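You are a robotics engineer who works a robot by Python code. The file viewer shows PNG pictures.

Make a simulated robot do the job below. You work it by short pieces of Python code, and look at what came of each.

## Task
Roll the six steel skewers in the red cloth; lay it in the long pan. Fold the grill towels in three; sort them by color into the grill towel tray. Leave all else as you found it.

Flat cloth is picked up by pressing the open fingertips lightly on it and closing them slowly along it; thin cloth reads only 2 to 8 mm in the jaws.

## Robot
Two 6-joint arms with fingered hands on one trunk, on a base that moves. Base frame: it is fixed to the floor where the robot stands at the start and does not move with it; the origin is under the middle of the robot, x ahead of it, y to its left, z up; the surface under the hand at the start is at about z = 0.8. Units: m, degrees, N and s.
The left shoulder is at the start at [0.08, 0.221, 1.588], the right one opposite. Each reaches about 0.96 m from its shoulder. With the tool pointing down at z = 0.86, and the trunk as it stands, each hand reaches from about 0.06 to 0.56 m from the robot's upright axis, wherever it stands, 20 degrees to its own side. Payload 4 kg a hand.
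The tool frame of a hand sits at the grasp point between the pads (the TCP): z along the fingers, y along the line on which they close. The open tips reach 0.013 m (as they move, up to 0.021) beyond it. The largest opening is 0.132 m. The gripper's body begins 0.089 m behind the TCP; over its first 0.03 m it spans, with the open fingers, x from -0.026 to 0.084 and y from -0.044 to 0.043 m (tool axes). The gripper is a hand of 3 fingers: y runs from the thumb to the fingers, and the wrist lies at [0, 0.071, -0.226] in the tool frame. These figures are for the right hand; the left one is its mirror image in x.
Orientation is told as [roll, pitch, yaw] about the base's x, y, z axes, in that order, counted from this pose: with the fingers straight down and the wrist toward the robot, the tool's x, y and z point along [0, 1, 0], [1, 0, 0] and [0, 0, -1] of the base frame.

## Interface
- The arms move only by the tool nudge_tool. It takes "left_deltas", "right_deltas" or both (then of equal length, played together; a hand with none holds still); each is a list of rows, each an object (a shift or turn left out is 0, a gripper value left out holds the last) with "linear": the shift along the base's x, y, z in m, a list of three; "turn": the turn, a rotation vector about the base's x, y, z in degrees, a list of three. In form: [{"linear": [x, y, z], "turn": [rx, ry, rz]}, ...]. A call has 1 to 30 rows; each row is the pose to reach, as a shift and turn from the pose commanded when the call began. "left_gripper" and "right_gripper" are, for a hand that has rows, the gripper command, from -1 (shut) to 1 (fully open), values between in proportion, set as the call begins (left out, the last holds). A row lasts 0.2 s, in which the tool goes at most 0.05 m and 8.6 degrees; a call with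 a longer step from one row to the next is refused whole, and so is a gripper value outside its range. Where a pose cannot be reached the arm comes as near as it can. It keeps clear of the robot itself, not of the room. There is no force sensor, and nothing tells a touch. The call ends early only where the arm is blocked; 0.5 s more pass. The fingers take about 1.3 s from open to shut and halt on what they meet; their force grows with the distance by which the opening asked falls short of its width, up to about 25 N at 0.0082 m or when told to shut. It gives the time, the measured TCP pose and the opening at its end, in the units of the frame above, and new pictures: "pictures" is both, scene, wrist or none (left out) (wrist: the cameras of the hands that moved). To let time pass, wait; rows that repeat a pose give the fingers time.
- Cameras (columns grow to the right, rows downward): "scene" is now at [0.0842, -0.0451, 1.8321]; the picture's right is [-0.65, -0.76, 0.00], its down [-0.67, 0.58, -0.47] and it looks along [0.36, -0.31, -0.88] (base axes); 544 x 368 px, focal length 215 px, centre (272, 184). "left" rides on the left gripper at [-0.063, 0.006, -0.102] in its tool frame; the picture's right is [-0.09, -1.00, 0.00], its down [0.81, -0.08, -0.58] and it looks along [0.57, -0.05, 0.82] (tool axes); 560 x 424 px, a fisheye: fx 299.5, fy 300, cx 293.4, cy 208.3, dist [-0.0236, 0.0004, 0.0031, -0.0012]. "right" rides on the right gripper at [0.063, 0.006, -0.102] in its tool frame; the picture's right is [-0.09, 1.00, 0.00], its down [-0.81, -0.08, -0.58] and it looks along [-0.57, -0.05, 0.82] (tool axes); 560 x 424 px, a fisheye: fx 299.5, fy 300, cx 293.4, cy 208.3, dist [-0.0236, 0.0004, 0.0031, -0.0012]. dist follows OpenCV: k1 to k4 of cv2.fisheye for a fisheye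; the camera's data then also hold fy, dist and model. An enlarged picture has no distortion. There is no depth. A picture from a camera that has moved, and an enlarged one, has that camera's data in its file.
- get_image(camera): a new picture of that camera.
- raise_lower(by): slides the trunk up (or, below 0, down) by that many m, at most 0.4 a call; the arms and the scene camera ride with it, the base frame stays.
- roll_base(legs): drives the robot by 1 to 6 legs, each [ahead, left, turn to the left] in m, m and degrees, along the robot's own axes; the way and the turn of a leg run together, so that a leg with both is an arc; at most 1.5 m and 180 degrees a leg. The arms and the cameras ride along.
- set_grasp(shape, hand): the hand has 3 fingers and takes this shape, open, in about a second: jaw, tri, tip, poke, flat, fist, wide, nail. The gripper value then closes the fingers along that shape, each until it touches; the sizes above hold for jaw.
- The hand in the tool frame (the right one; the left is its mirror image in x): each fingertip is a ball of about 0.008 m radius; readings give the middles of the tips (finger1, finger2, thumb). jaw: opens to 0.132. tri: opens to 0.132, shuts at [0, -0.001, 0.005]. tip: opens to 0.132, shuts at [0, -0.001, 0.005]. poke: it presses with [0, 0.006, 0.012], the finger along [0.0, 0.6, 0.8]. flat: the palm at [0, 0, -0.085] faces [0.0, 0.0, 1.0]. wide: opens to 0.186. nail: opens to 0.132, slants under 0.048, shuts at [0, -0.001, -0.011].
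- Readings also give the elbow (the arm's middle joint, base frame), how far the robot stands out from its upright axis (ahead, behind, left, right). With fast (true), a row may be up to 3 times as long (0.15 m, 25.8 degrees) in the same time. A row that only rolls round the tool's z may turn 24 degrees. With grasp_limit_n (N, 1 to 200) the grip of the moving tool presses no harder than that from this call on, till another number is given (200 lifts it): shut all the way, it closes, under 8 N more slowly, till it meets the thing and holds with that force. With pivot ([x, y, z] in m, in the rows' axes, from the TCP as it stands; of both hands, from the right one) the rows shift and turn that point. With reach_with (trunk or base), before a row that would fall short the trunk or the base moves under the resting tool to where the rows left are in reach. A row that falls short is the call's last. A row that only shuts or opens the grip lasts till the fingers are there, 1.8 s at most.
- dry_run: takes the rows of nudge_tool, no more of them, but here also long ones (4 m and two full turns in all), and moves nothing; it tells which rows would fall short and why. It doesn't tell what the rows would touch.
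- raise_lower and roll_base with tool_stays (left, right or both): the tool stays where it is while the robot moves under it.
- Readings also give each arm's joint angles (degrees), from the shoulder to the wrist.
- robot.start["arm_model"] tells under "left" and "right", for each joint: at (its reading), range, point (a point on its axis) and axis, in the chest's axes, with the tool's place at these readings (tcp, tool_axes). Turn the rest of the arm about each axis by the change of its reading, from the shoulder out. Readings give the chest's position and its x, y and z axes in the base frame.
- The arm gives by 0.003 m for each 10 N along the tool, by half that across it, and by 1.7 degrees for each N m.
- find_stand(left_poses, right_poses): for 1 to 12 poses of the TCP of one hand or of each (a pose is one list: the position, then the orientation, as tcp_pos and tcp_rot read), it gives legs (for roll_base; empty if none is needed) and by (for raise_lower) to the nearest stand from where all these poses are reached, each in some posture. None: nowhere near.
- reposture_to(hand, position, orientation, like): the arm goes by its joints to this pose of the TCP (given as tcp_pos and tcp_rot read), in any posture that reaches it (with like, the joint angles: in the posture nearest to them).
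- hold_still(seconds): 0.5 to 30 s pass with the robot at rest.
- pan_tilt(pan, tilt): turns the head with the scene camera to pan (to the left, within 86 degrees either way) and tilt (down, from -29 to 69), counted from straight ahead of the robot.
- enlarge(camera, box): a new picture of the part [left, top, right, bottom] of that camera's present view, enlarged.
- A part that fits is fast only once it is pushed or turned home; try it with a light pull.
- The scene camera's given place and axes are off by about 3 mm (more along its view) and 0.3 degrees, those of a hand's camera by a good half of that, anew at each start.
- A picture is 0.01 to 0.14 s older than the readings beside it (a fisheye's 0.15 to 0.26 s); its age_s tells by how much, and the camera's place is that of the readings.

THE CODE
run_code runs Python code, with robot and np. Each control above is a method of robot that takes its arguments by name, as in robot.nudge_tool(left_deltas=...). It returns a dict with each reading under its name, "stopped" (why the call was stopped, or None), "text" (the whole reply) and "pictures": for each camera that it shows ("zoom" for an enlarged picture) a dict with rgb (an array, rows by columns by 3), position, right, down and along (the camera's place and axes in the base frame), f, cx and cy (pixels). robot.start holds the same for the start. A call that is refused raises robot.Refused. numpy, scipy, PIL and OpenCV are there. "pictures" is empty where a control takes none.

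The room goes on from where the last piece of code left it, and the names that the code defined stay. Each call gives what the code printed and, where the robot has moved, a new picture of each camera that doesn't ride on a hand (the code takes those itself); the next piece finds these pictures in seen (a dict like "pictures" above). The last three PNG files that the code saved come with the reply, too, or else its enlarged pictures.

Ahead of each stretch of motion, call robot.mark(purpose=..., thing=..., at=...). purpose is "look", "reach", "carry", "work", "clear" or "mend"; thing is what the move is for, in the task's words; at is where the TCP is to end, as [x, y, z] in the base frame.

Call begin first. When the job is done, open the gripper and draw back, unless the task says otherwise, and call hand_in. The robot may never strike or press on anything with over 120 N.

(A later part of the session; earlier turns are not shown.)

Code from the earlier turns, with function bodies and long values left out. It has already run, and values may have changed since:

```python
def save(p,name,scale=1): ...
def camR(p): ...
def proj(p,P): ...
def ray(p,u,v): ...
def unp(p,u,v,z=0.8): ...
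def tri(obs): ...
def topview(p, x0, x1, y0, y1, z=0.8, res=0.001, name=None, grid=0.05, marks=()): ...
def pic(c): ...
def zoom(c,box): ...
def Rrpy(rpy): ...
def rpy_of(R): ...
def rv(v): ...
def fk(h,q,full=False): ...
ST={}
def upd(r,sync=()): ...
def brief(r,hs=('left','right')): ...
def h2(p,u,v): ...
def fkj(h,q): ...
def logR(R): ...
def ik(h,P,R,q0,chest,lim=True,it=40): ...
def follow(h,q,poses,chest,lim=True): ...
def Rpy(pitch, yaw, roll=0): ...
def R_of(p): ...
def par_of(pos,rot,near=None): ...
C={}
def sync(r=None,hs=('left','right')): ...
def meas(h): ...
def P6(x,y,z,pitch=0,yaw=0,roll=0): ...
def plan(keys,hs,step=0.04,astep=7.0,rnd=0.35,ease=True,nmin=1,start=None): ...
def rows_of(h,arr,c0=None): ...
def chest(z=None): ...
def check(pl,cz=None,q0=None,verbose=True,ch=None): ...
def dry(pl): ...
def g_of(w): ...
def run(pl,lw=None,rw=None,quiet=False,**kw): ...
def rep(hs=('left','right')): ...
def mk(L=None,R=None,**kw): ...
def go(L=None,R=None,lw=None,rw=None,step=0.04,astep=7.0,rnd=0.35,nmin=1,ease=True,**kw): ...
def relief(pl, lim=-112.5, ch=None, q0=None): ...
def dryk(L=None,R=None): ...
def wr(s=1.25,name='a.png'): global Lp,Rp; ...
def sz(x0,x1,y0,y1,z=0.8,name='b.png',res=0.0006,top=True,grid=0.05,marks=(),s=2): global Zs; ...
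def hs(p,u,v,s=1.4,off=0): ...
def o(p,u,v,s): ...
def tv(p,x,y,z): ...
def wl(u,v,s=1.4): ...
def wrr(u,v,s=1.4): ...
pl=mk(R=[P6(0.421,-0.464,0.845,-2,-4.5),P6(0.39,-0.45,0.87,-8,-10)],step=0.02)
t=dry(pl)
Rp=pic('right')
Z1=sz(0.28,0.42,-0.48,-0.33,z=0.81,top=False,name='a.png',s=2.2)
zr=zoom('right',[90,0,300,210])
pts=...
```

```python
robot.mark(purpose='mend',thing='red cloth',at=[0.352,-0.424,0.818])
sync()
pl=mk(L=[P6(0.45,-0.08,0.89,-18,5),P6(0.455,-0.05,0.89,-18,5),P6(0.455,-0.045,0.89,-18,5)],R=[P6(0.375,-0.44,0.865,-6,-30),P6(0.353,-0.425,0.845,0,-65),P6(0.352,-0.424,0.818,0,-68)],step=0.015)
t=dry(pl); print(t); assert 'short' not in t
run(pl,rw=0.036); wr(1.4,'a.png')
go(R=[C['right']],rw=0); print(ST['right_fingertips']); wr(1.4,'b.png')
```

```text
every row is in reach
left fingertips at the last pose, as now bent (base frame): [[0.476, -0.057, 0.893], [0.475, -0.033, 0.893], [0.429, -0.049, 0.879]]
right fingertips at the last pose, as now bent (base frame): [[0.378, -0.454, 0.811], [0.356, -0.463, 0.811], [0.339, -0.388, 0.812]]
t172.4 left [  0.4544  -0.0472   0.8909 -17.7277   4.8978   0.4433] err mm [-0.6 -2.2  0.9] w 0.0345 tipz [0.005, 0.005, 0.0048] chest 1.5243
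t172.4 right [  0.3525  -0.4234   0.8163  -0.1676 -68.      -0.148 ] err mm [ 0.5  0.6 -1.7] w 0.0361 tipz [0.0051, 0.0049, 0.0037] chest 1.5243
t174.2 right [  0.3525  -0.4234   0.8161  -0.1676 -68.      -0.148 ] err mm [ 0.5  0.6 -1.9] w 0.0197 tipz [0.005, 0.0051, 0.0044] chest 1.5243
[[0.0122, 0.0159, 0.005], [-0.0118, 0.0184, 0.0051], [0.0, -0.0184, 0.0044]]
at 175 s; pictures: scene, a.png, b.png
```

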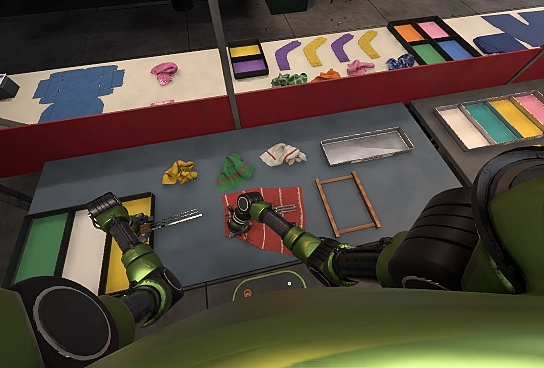

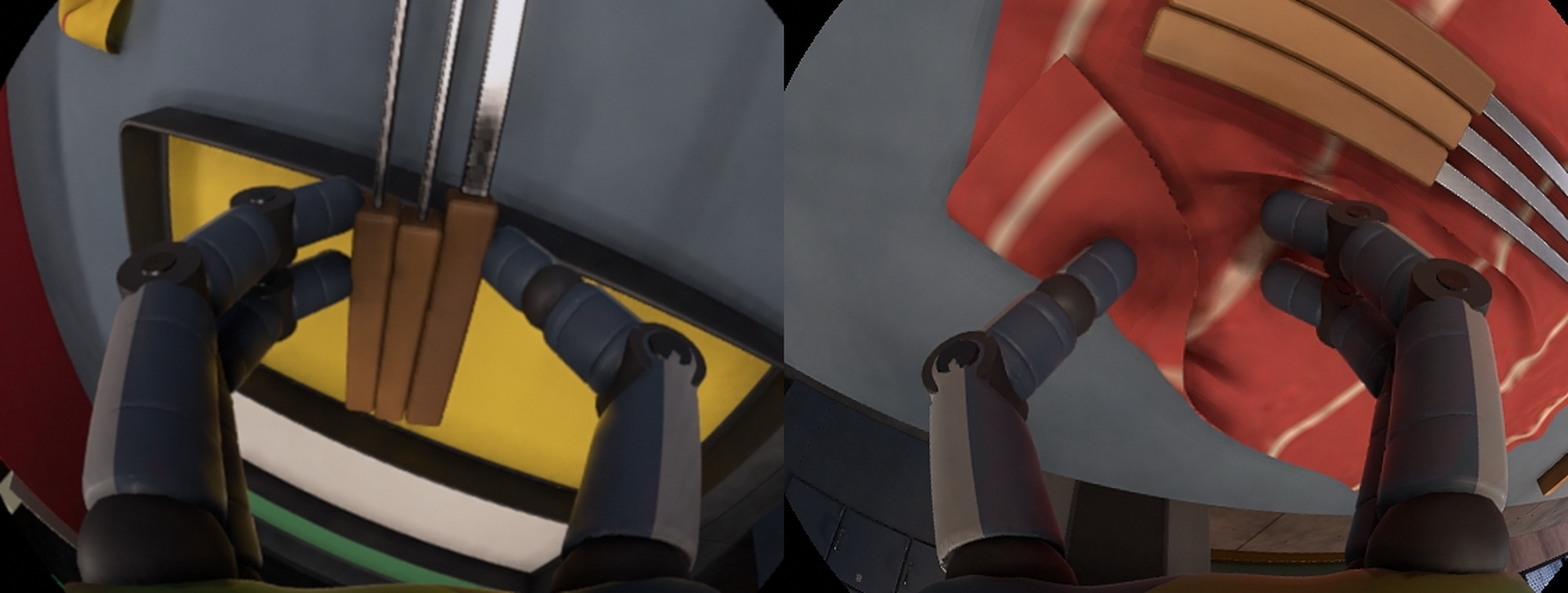

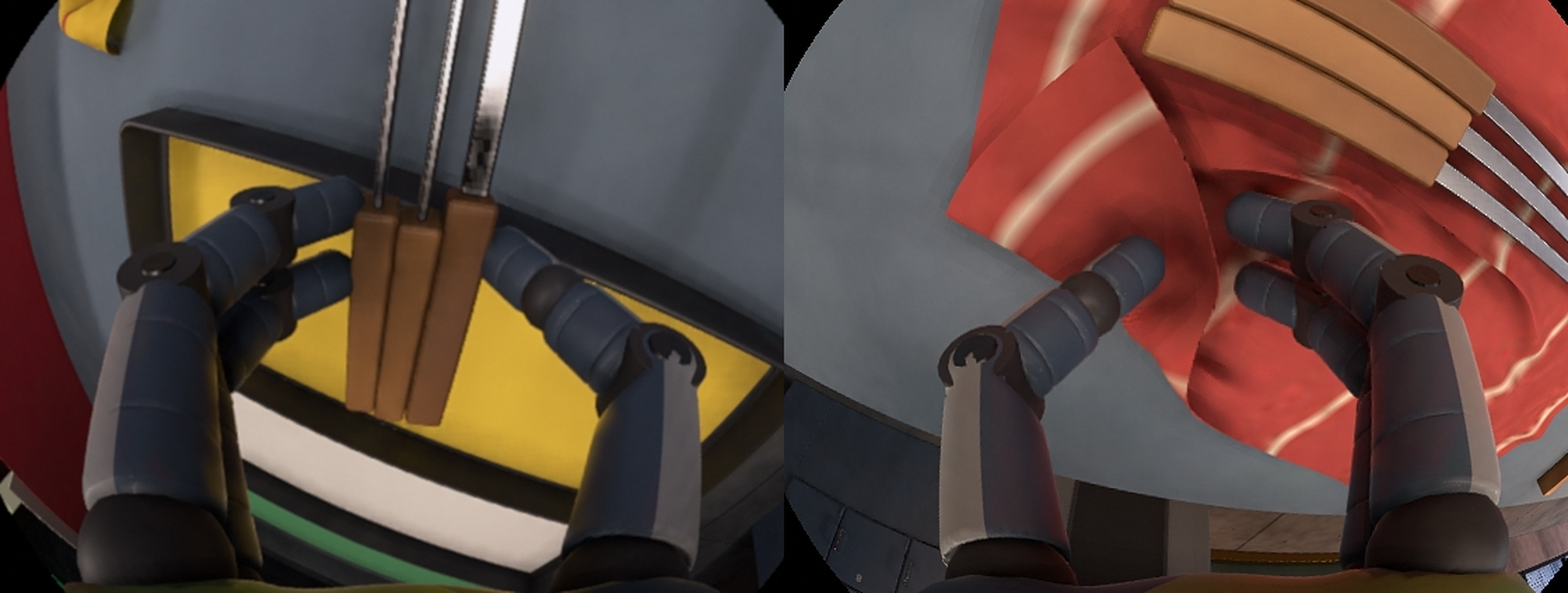

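```python
upd(robot.hold_still(seconds=0.5)); rep(['right']); print(ST['right_fingertips']); Rp=pic('right'); save(Rp,'a.png',2)
```

```text
t177.1 right [  0.3525  -0.4234   0.8162  -0.1676 -68.      -0.148 ] err mm [ 0.5  0.6 -1.8] w 0.0001 tipz [0.0058, 0.0058, 0.0038] chest 1.5243
[[0.0127, 0.0032, 0.0058], [-0.0114, 0.0039, 0.0058], [0.0005, -0.0061, 0.0038]]
at 177 s; pictures: scene, a.png
```

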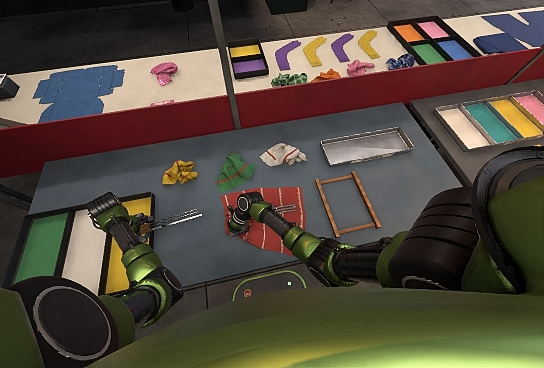

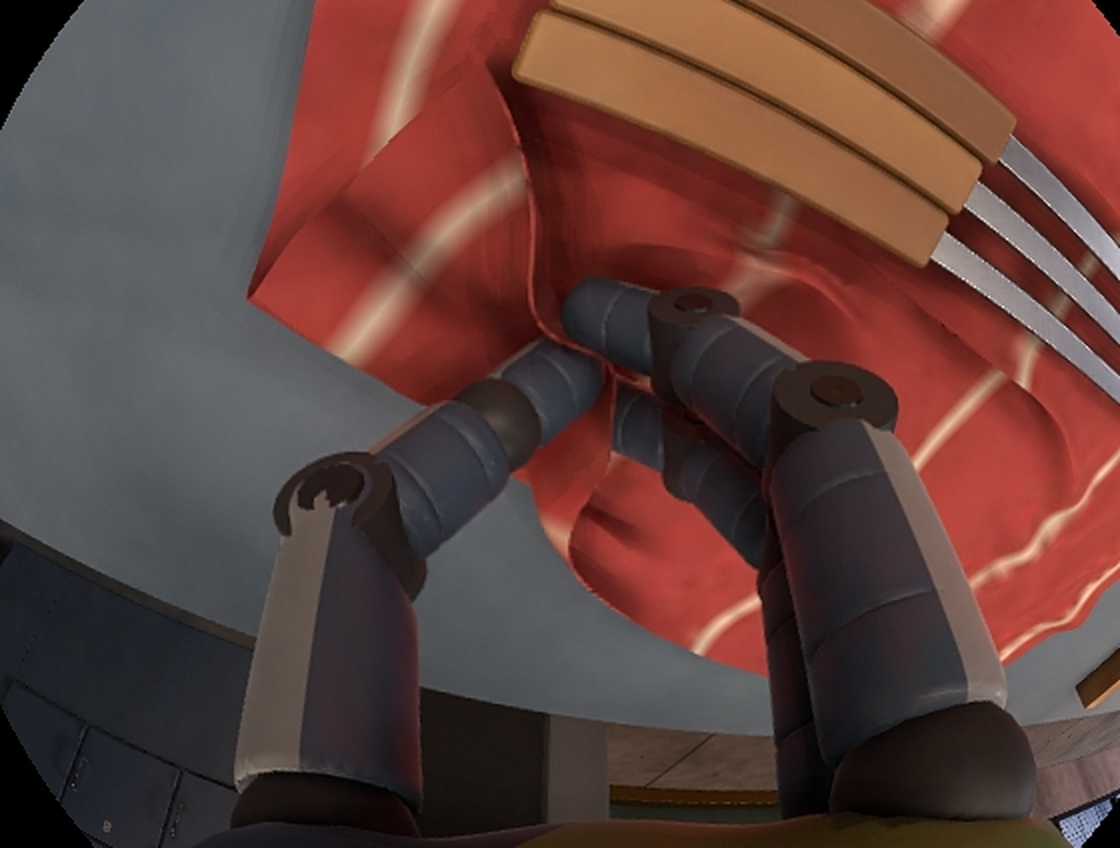

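```python
pl=mk(R=[P6(0.335,-0.415,0.86,-6,-55),P6(0.28,-0.395,0.872,-20,-30),P6(0.235,-0.385,0.85,-32,-14),P6(0.215,-0.38,0.829,-38,-10)],step=0.018,astep=6)
t=dry(pl); print(t); assert 'short' not in t
run(pl); Rp=pic('right'); save(Rp,'a.png',2)
sz(0.12,0.62,-0.8,-0.24,z=0.803,res=0.0006,name='c.png',grid=0.05)
```

```text
every row is in reach
right fingertips at the last pose, as now bent (base frame): [[0.224, -0.369, 0.826], [0.221, -0.393, 0.824], [0.214, -0.379, 0.82]]
t183.0 right [  0.217   -0.3792   0.828  -37.7324  -9.9018   0.344 ] err mm [ 2.   0.8 -1. ] w 0.0001 tipz [0.0048, 0.0058, 0.0038] chest 1.524
at 184 s; pictures: scene, a.png, c.png
```

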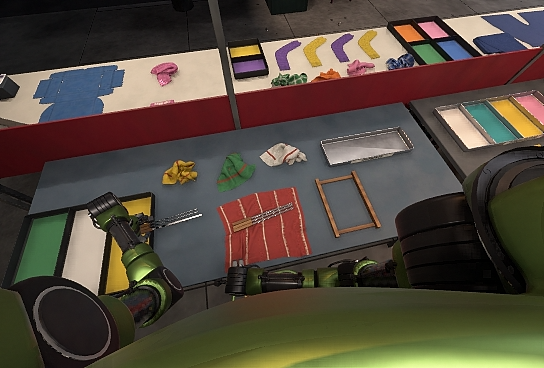

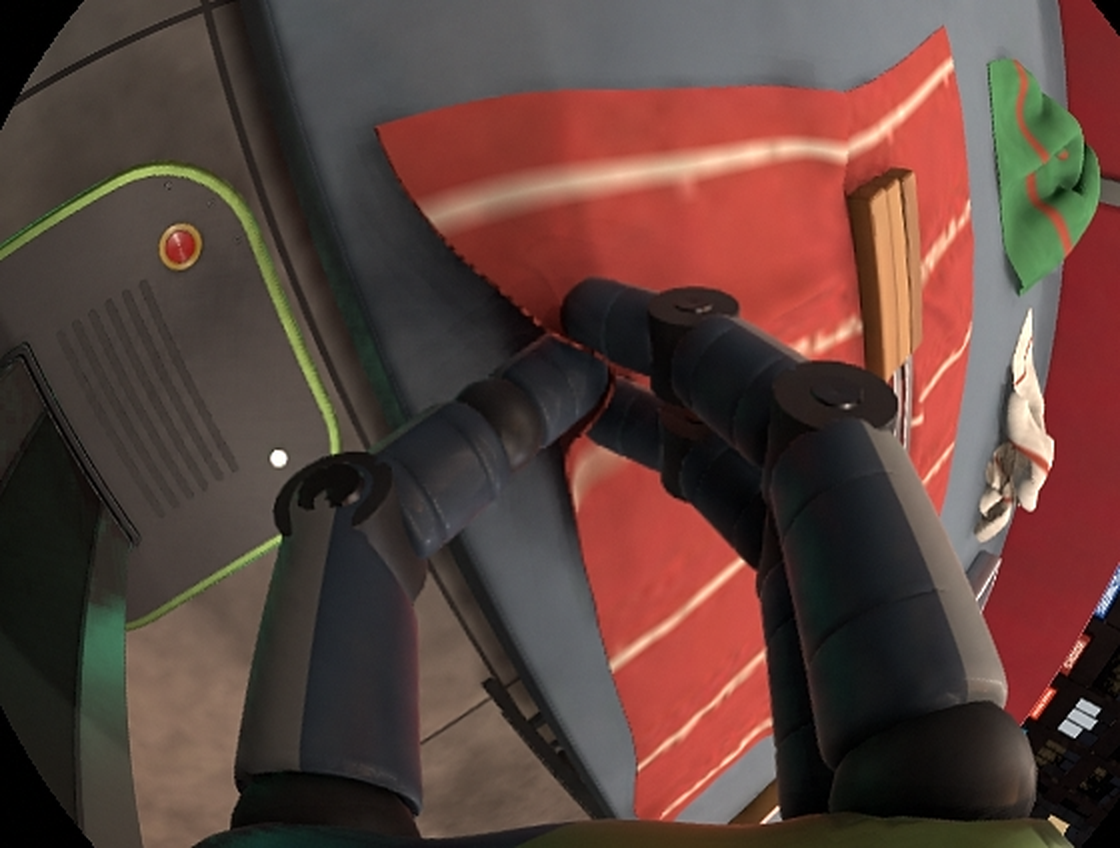

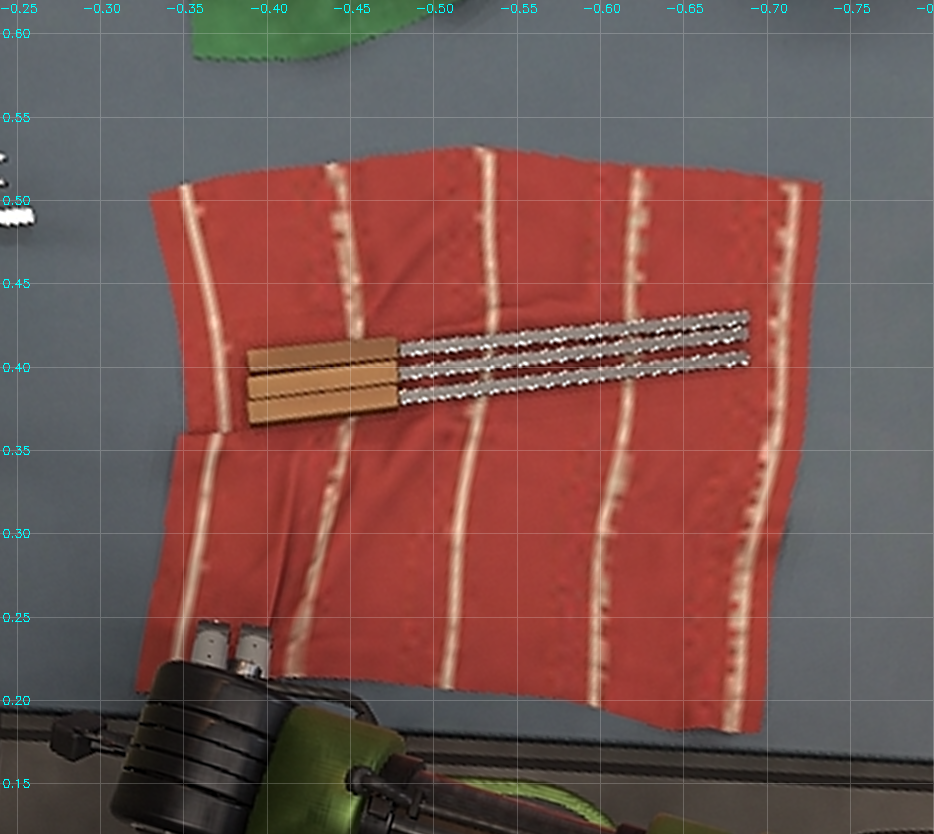

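```python
go(R=[C['right']+[0,0,0.002,0,0,0]],rw=0.04,nmin=3)
robot.mark(purpose='clear',thing='red cloth',at=[0.36,-0.86,0.90])
pl=mk(R=[P6(0.205,-0.38,0.84,-38,-10),P6(0.225,-0.42,0.89,-30,-12),P6(0.32,-0.66,0.90,-20,-45),P6(0.38,-0.86,0.90,-10,-80)],step=0.045)
relief(pl,-114); t=dry(pl); print(t); assert 'short' not in t
run(pl)
S=sz(0.12,0.62,-0.8,-0.24,z=0.807,res=0.0006,name='c.png',grid=0.05)
sync()
pl=mk(L=[P6(0.47,-0.15,0.90,-12,-35),P6(0.47,-0.35,0.905,-2,-95),P6(0.43,-0.56,0.89,0,-155),P6(0.412,-0.612,0.865,0,-172)],step=0.035,astep=6.5)
relief(pl,-114); check(pl); print(len(pl['left']),dry(pl)); print(pl['left'][::3])
zl=zoom('left',[180,0,420,240]); save(zl,'a.png',1.5)
Z1=sz(0.42,0.54,-0.32,0.05,z=0.89,top=False,name='b.png',s=2)
```

```text
t188.2 right [  0.2166  -0.3786   0.8304 -37.7495  -9.8255   0.4686] err mm [ 1.6  1.4 -0.6] w 0.0396 tipz [0.0064, 0.0051, 0.004] chest 1.524
every row is in reach
right fingertips at the last pose, as now bent (base frame): [[0.399, -0.886, 0.895], [0.375, -0.89, 0.892], [0.377, -0.833, 0.894]]
t192.4 right [  0.3818  -0.8583   0.8987 -10.1243 -79.8442   0.1789] err mm [ 1.8  1.7 -1.3] w 0.0408 tipz [0.0064, 0.0051, 0.0041] chest 1.5246
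left n 29 bad [] min [ -50.    5.    0.   68.  -41. -112. -108.] max [ 30.  15.   0.  87. -10. -66. -27.] maxstep 4.0
29 every row is in reach
left fingertips at the last pose, as now bent (base frame): [[0.389, -0.602, 0.859], [0.391, -0.626, 0.859], [0.439, -0.607, 0.86]]
[[   0.4545   -0.0577    0.8926  -17.1839    1.1102    0.4012]
 [   0.4626   -0.1061    0.8965  -14.466   -17.8222    0.1908]
 [   0.4687   -0.1581    0.8998  -11.6442  -36.7185    0.0334]
 [   0.47     -0.2185    0.9017   -8.5755  -55.547     0.    ]
 [   0.47     -0.2812    0.9033   -5.4424  -74.3587    0.    ]
 [   0.4671   -0.3449    0.9034   -2.8804  -93.2539    0.    ]
 [   0.4584   -0.4105    0.9006   -1.447  -112.268     0.    ]
 [   0.4458   -0.4771    0.8959   -0.7891 -131.3274    0.    ]
 [   0.4329   -0.5437    0.8907   -0.1665 -150.388     0.    ]
 [   0.4147   -0.6042    0.8687    0.     -169.4572    0.    ]]
at 195 s; pictures: scene, c.png, a.png, b.png
```

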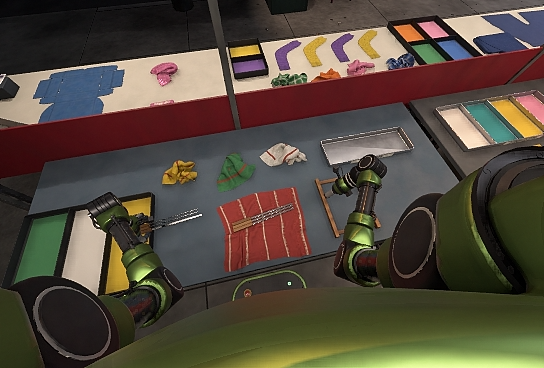

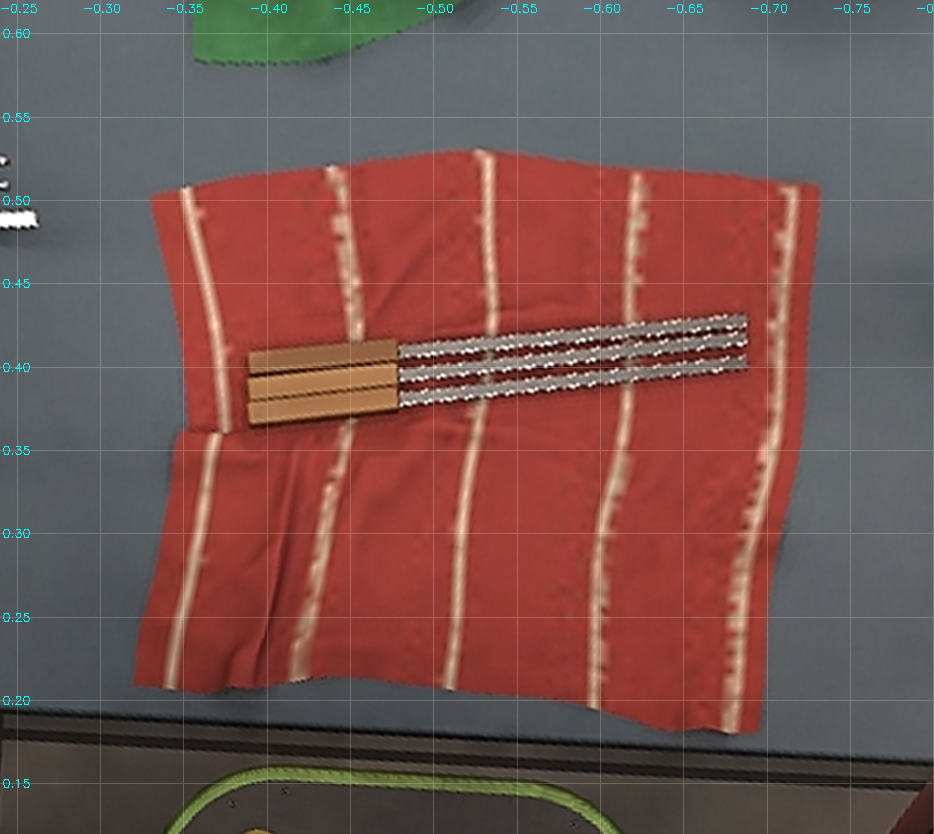

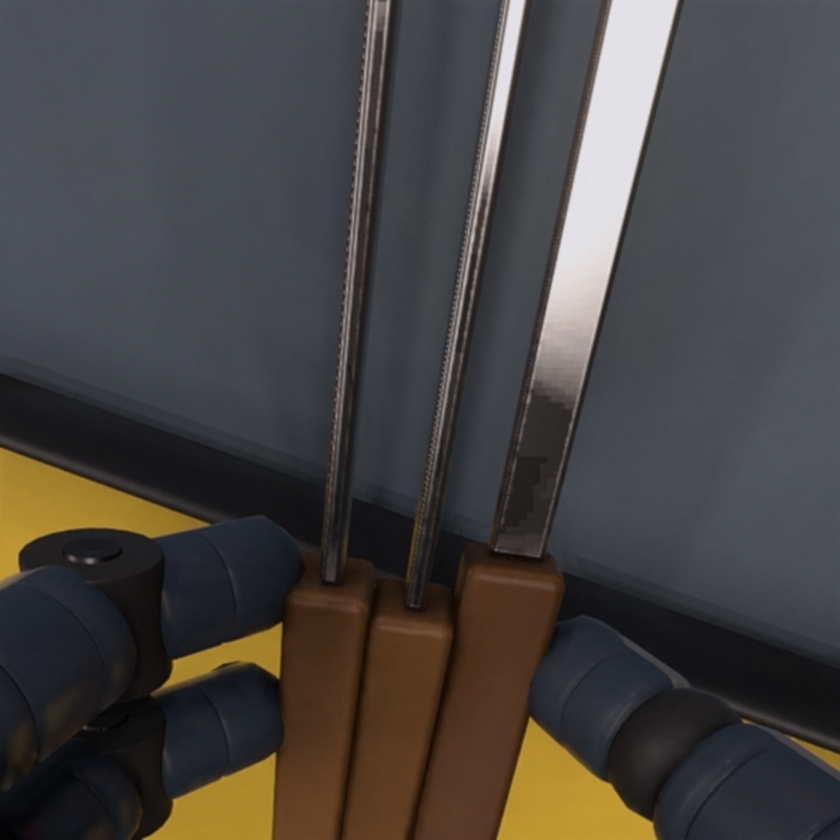

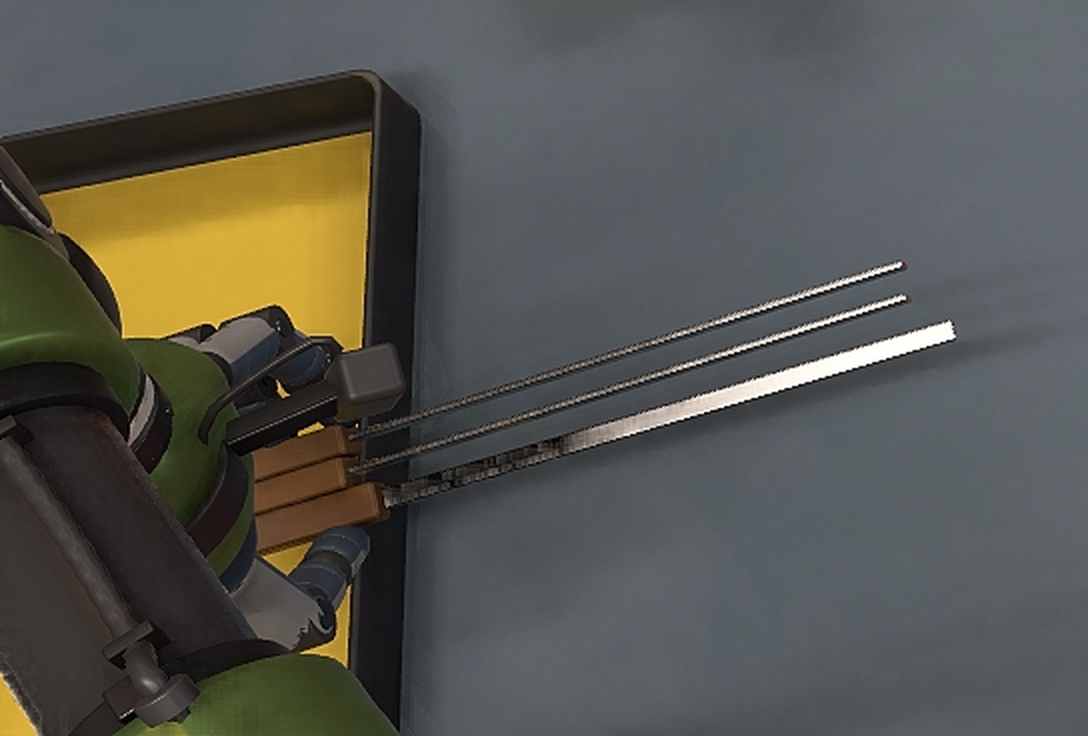

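```python
robot.mark(purpose='carry',thing='steel skewers',at=[0.41,-0.612,0.825])
pl=mk(L=[P6(0.47,-0.15,0.90,-12,-35),P6(0.47,-0.35,0.905,-2,-95),P6(0.43,-0.56,0.885,0,-158),P6(0.411,-0.612,0.855,0,-172)],step=0.035,astep=6.6)
print(len(pl['left'])); t=dry(pl); assert 'short' not in t
run(pl); wr(1.4,'a.png')
Z1=sz(0.33,0.48,-0.74,-0.34,z=0.83,top=False,name='b.png',s=2.4)
zl=zoom('left',[170,0,450,280]); save(zl,'c.png',1.8)
```

```text
28
t201.9 left [   0.4109   -0.6126    0.8542    0.341  -171.5015    0.2524] err mm [-0.1 -0.6 -0.8] w 0.0345 tipz [0.005, 0.005, 0.0048] chest 1.5248
at 204 s; pictures: scene, a.png, b.png, c.png
```

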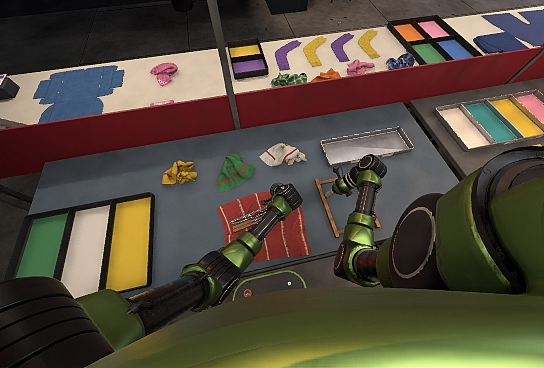

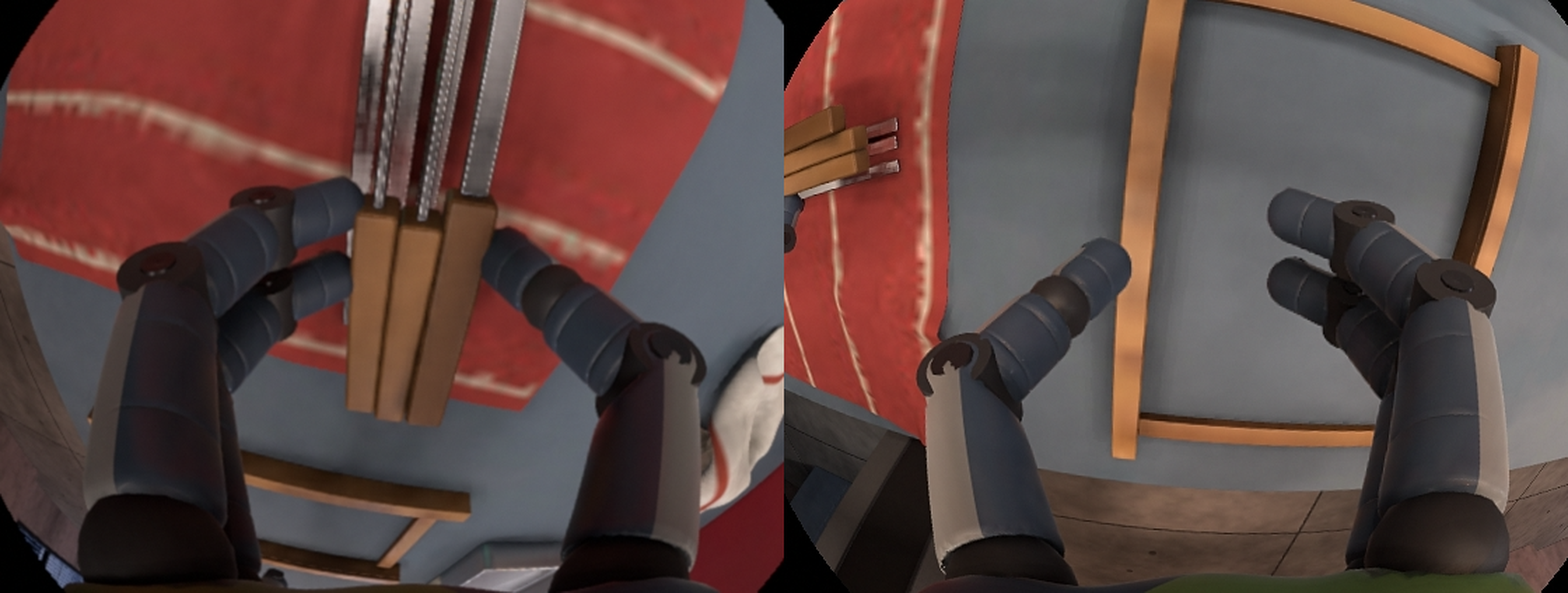

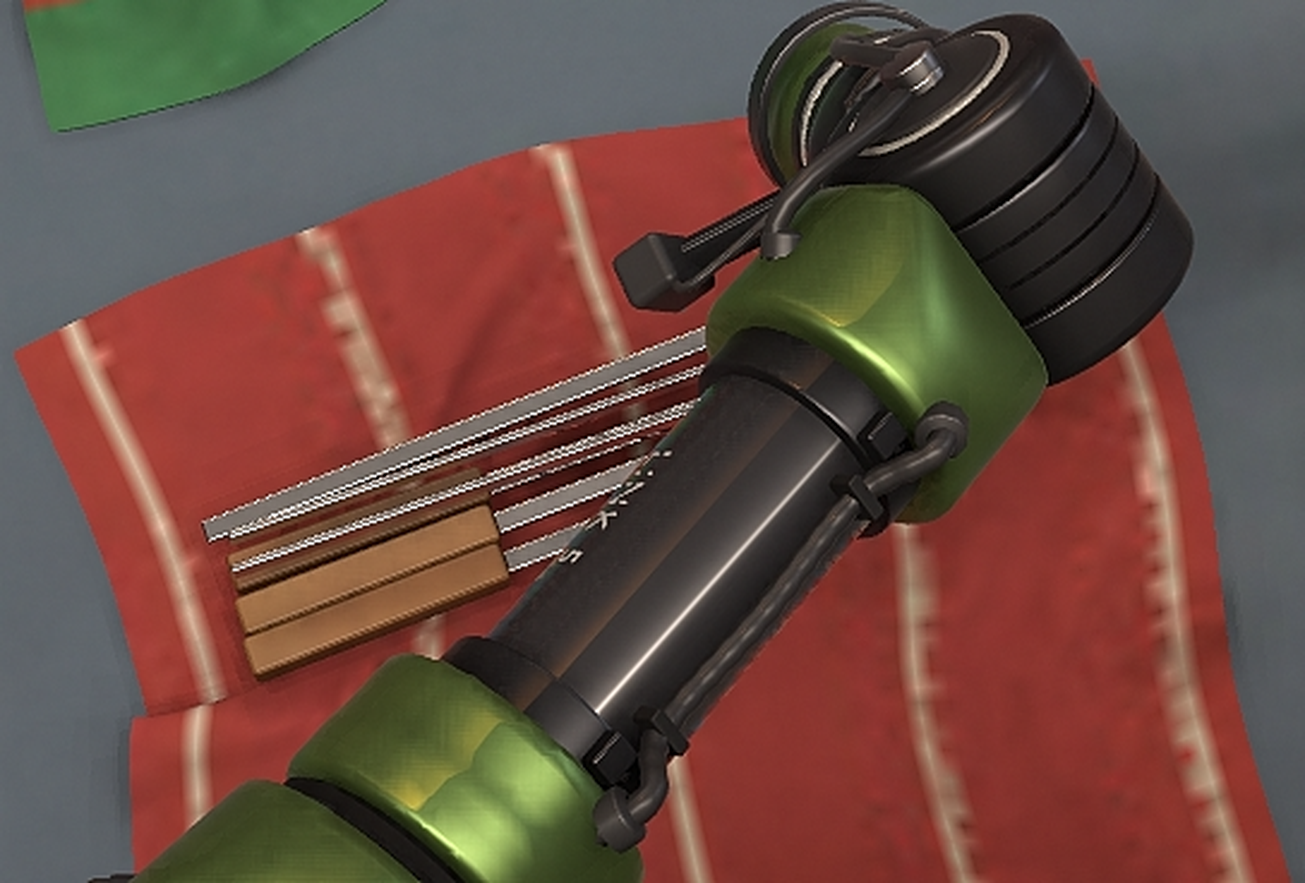

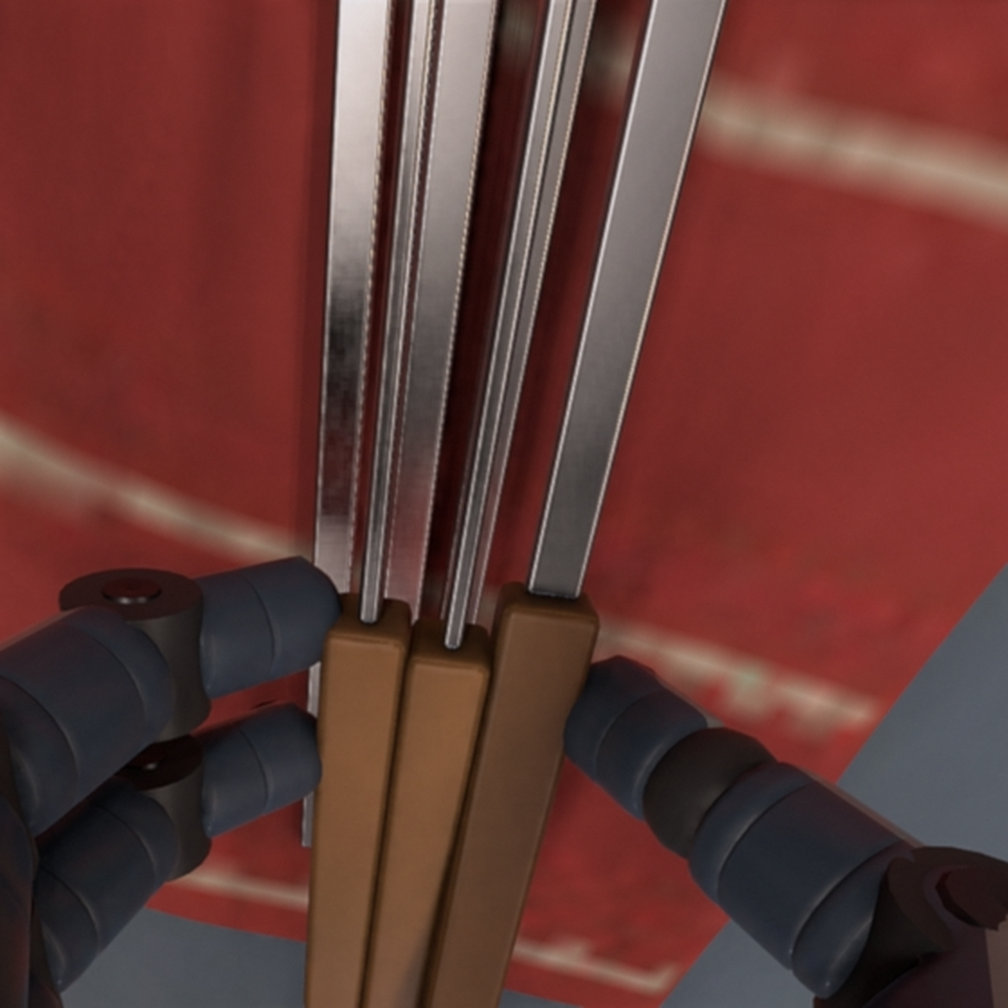

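```python
for z in (0.845,0.86,0.875): print(z,[unp(*o(Z1,u,v,2.4),z) for u,v in ((205,531),(232,536),(233,571))])
print('lower handle ends',[unp(*o(Z1,u,v,2.4),0.811) for u,v in ((234,575),(241,615),(251,657))])
print('lower tips',[unp(*wrr(u,v),0.803) for u,v in ((897,125),(897,143),(898,166))])
for nm,a,b in (('S3',wl(425,425),wrr(838,116)),('Sa',wl(392,420),wrr(860,138)),('Sb',wl(361,410),wrr(860,160))): print(nm,tri([a,b]))
for z in (0.853,0.857): print('junc',[unp(*o(zl,u,v,1.8),z) for u,v in ((365,642),(448,667),(553,615))])
```

```text
0.845 [array([ 0.4048, -0.3875,  0.845 ]), array([ 0.4007, -0.3957,  0.845 ]), array([ 0.389 , -0.3938,  0.845 ])]
0.86 [array([ 0.3993, -0.3891,  0.86  ]), array([ 0.3953, -0.3971,  0.86  ]), array([ 0.3837, -0.3953,  0.86  ])]
0.875 [array([ 0.3938, -0.3907,  0.875 ]), array([ 0.3898, -0.3986,  0.875 ]), array([ 0.3785, -0.3968,  0.875 ])]
lower handle ends [array([ 0.3995, -0.3904,  0.811 ]), array([ 0.3853, -0.3901,  0.811 ]), array([ 0.3703, -0.3906,  0.811 ])]
lower tips [array([ 0.4232, -0.6866,  0.803 ]), array([ 0.4125, -0.6861,  0.803 ]), array([ 0.3987, -0.6859,  0.803 ])]
S3 (array([ 0.4343, -0.6842,  0.8517]), [1.1191446879093387, 0.88673079083739])
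Sa (array([ 0.4215, -0.6936,  0.8444]), [2.0598929338474172, 1.7294942208525796])
Sb (array([ 0.4089, -0.6917,  0.8432]), [0.254833571841835, 0.2013500631595102])
junc [array([ 0.3984, -0.5991,  0.853 ]), array([ 0.4109, -0.6   ,  0.853 ]), array([ 0.4232, -0.5887,  0.853 ])]
junc [array([ 0.3983, -0.5972,  0.857 ]), array([ 0.4104, -0.5981,  0.857 ]), array([ 0.4221, -0.5872,  0.857 ])]
at 204 s; pictures: none, as the robot has not moved
```

```python
sync(hs=['left'])
pl=mk(L=[P6(0.403,-0.611,0.838,0,-171.5,-2),P6(0.403,-0.611,0.8225,0,-171.5,-2)],step=0.006)
t=dry(pl); assert 'short' not in t,t
run(pl); wr(1.4,'a.png')
robot.mark(purpose='clear',thing='steel skewers',at=[0.42,-0.55,0.88])
go(L=[C['left']],lw=0.052,grasp_limit_n=200,nmin=3); wr(1.4,'b.png')
Z1=sz(0.33,0.48,-0.74,-0.34,z=0.83,top=False,name='c.png',s=2.)
```

```text
t208.0 left [   0.4047   -0.6088    0.8225    0.0453 -171.4949   -1.7257] err mm [1.7 2.2 0. ] w 0.0345 tipz [0.005, 0.005, 0.0048] chest 1.5248
t209.8 left [   0.4046   -0.6087    0.8226    0.0337 -171.5948   -1.8245] err mm [1.6 2.3 0.1] w 0.0520 tipz [0.0053, 0.0049, 0.0039] chest 1.5248
at 210 s; pictures: scene, a.png, b.png, c.png
```

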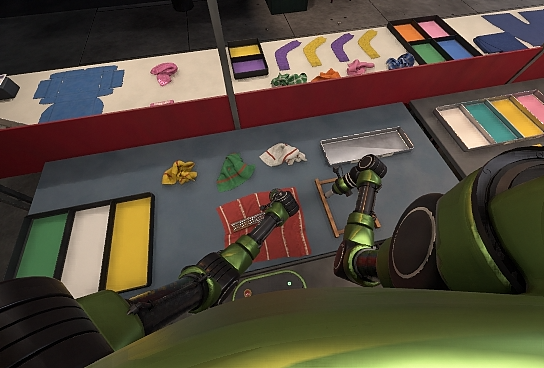

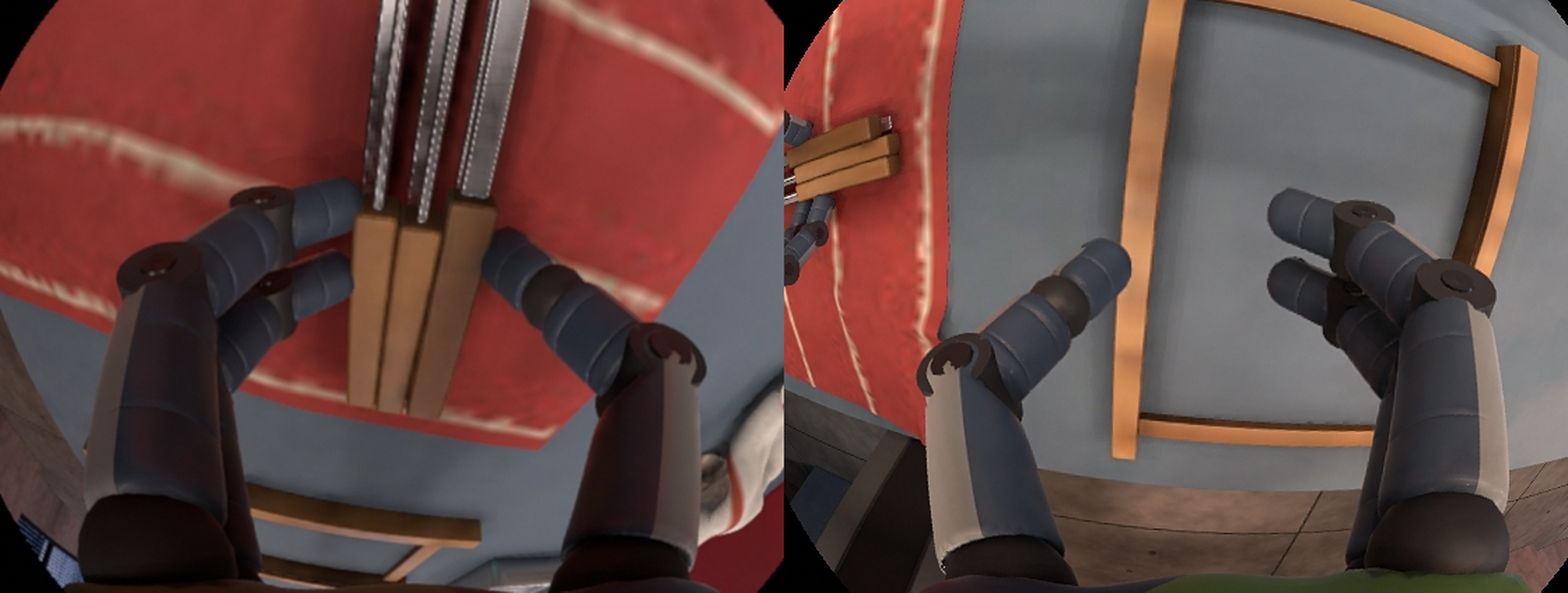

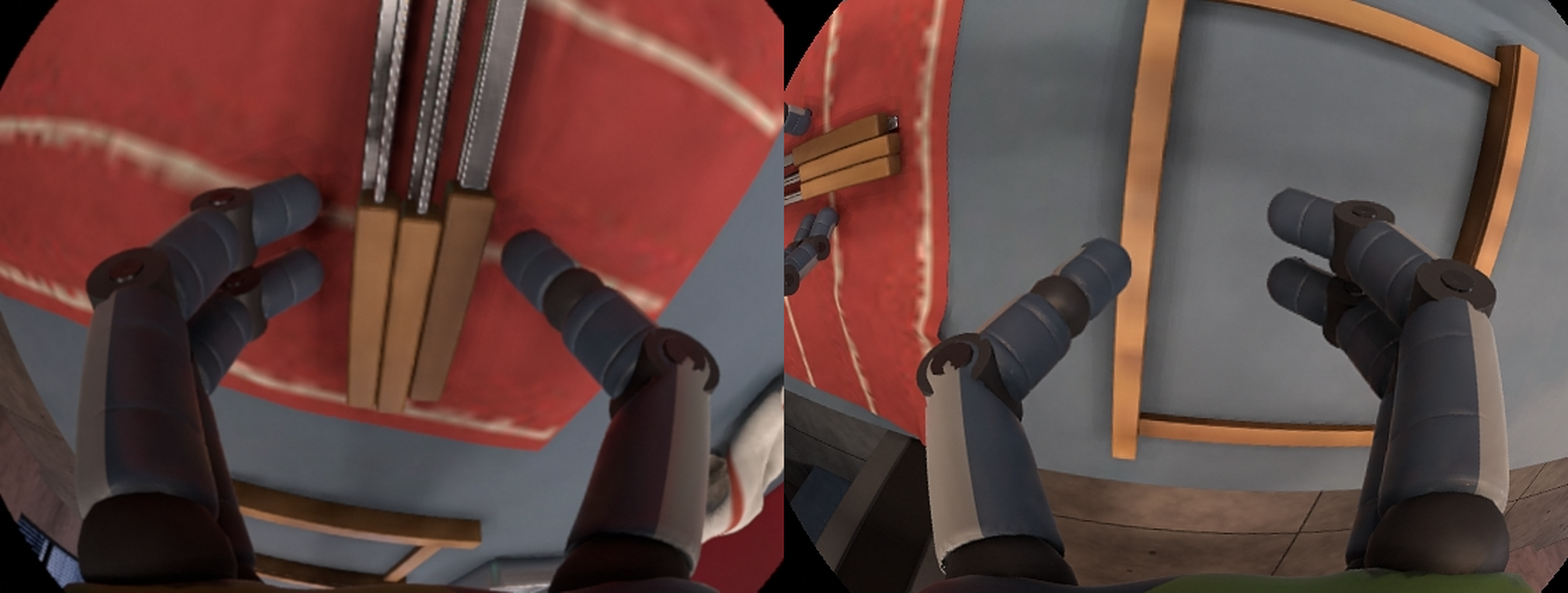

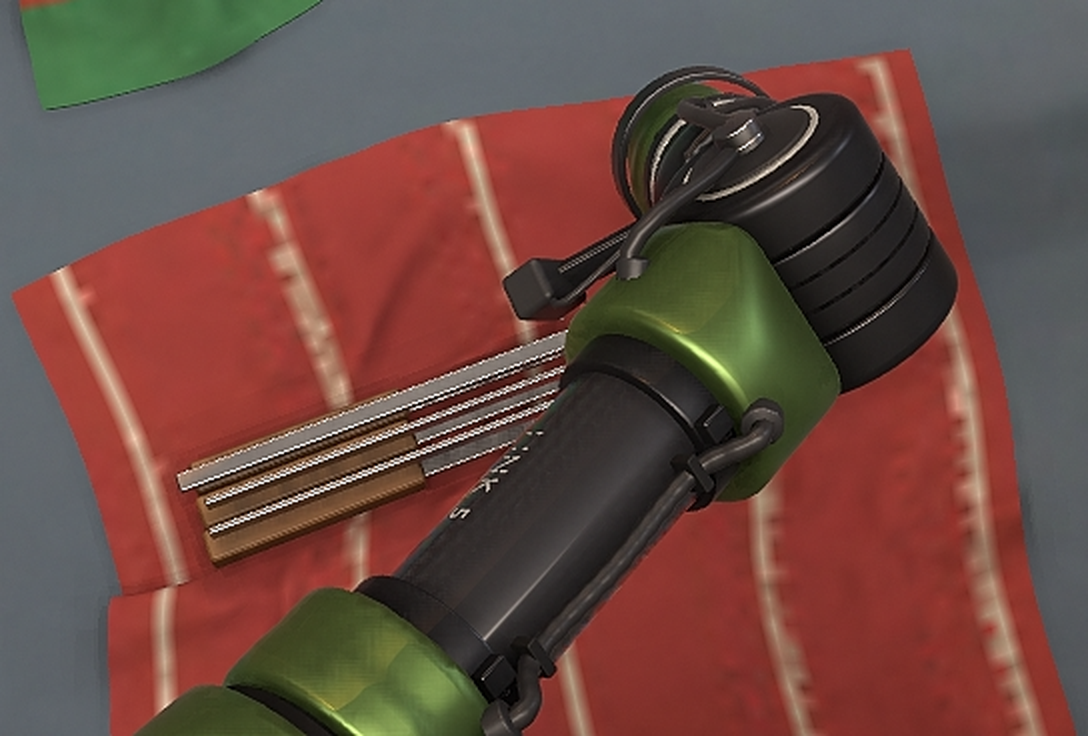

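```python
qLn=[0,20,0,50,0,-110,0]; qRn=[0,20,0,50,0,-110,0]
for cz in (1.525,1.51,1.495,1.48):
    s='%.3f '%cz
    for h,x,y in (('left',0.495,-0.365),('right',0.498,-0.70),('left',0.48,-0.365),('right',0.483,-0.70)):
        q,e=ik(h,[x,y,0.812],Rpy(0,0),qLn,chest(cz),lim=False); s+=' | %s e%.3f el %.0f w %.0f'%(h,e,q[3],q[5])
    print(s)
pl=mk(L=[P6(0.405,-0.607,0.865,0,-168,0),P6(0.44,-0.48,0.875,-3,-90),P6(0.49,-0.365,0.862,-8,0)],R=[P6(0.39,-0.85,0.895,-10,-72),P6(0.44,-0.80,0.885,-11,-40),P6(0.495,-0.70,0.862,-8,0)],step=0.04,astep=7.6)
relief(pl,-114); check(pl); print(len(pl['left']),dry(pl))
```

```text
1.525  | left e0.000 el 31 w -102 | right e0.005 el 22 w -99 | left e0.000 el 40 w -106 | right e0.000 el 28 w -101
1.510  | left e0.000 el 39 w -107 | right e0.000 el 27 w -102 | left e0.000 el 46 w -110 | right e0.000 el 37 w -107
1.495  | left e0.000 el 45 w -111 | right e0.000 el 36 w -108 | left e0.000 el 51 w -113 | right e0.000 el 44 w -111
1.480  | left e0.000 el 51 w -115 | right e0.000 el 42 w -113 | left e0.000 el 56 w -117 | right e0.000 el 49 w -115
left n 25 bad [] min [ -50.   14.    0.   65.  -41. -114. -103.] max [-10.  17.   0.  69.   8. -65.  15.] maxstep 7.0
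right n 25 bad [] min [  -3.    4.    0.   59.   -1. -114.   -1.] max [  31.   21.    0.   87.   33. -112.   44.] maxstep 3.0
25 every row is in reach
left fingertips at the last pose, as now bent (base frame): [[0.525, -0.375, 0.861], [0.524, -0.351, 0.861], [0.456, -0.363, 0.853]]
right fingertips at the last pose, as now bent (base frame): [[0.523, -0.69, 0.86], [0.523, -0.714, 0.861], [0.466, -0.702, 0.854]]
at 210 s; pictures: scene
```

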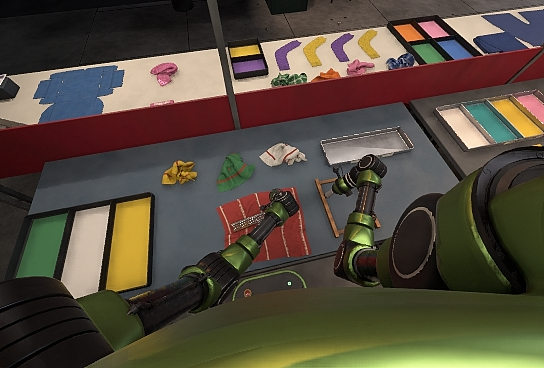

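```python
robot.mark(purpose='reach',thing='red cloth',at=[0.495,-0.70,0.812])
run(pl,lw=0.046,rw=0.046)
upd(robot.raise_lower(by=-0.018)); sync(); rep()
wr(1.4,'a.png')
topview(Lp,0.34,0.56,-0.48,-0.28,z=0.801,res=0.0004,name='b.png',grid=0.02)
topview(Rp,0.34,0.56,-0.78,-0.6,z=0.801,res=0.0004,name='c.png',grid=0.02)
```

```text
t215.4 left [ 0.49   -0.3631  0.8619 -7.8988 -0.3306 -0.2435] err mm [ 0.   1.9 -0.1] w 0.0460 tipz [0.0052, 0.0052, 0.0039] chest 1.5249
t215.4 right [ 0.4948 -0.7026  0.8605 -8.1014 -0.2603  0.2603] err mm [-0.2 -2.6 -1.5] w 0.0458 tipz [0.006, 0.0053, 0.0044] chest 1.5249
t216.3 left [ 0.4913 -0.3628  0.8447 -7.8997 -0.5048 -0.0694] err mm [0. 0. 0.] w 0.0460 tipz [0.0052, 0.0052, 0.0039] chest 1.5067
t216.3 right [ 0.4943 -0.7025  0.8436 -8.1014 -0.2603  0.2603] err mm [0. 0. 0.] w 0.0458 tipz [0.006, 0.0053, 0.0044] chest 1.5067
at 216 s; pictures: scene, a.png, b.png, c.png
```

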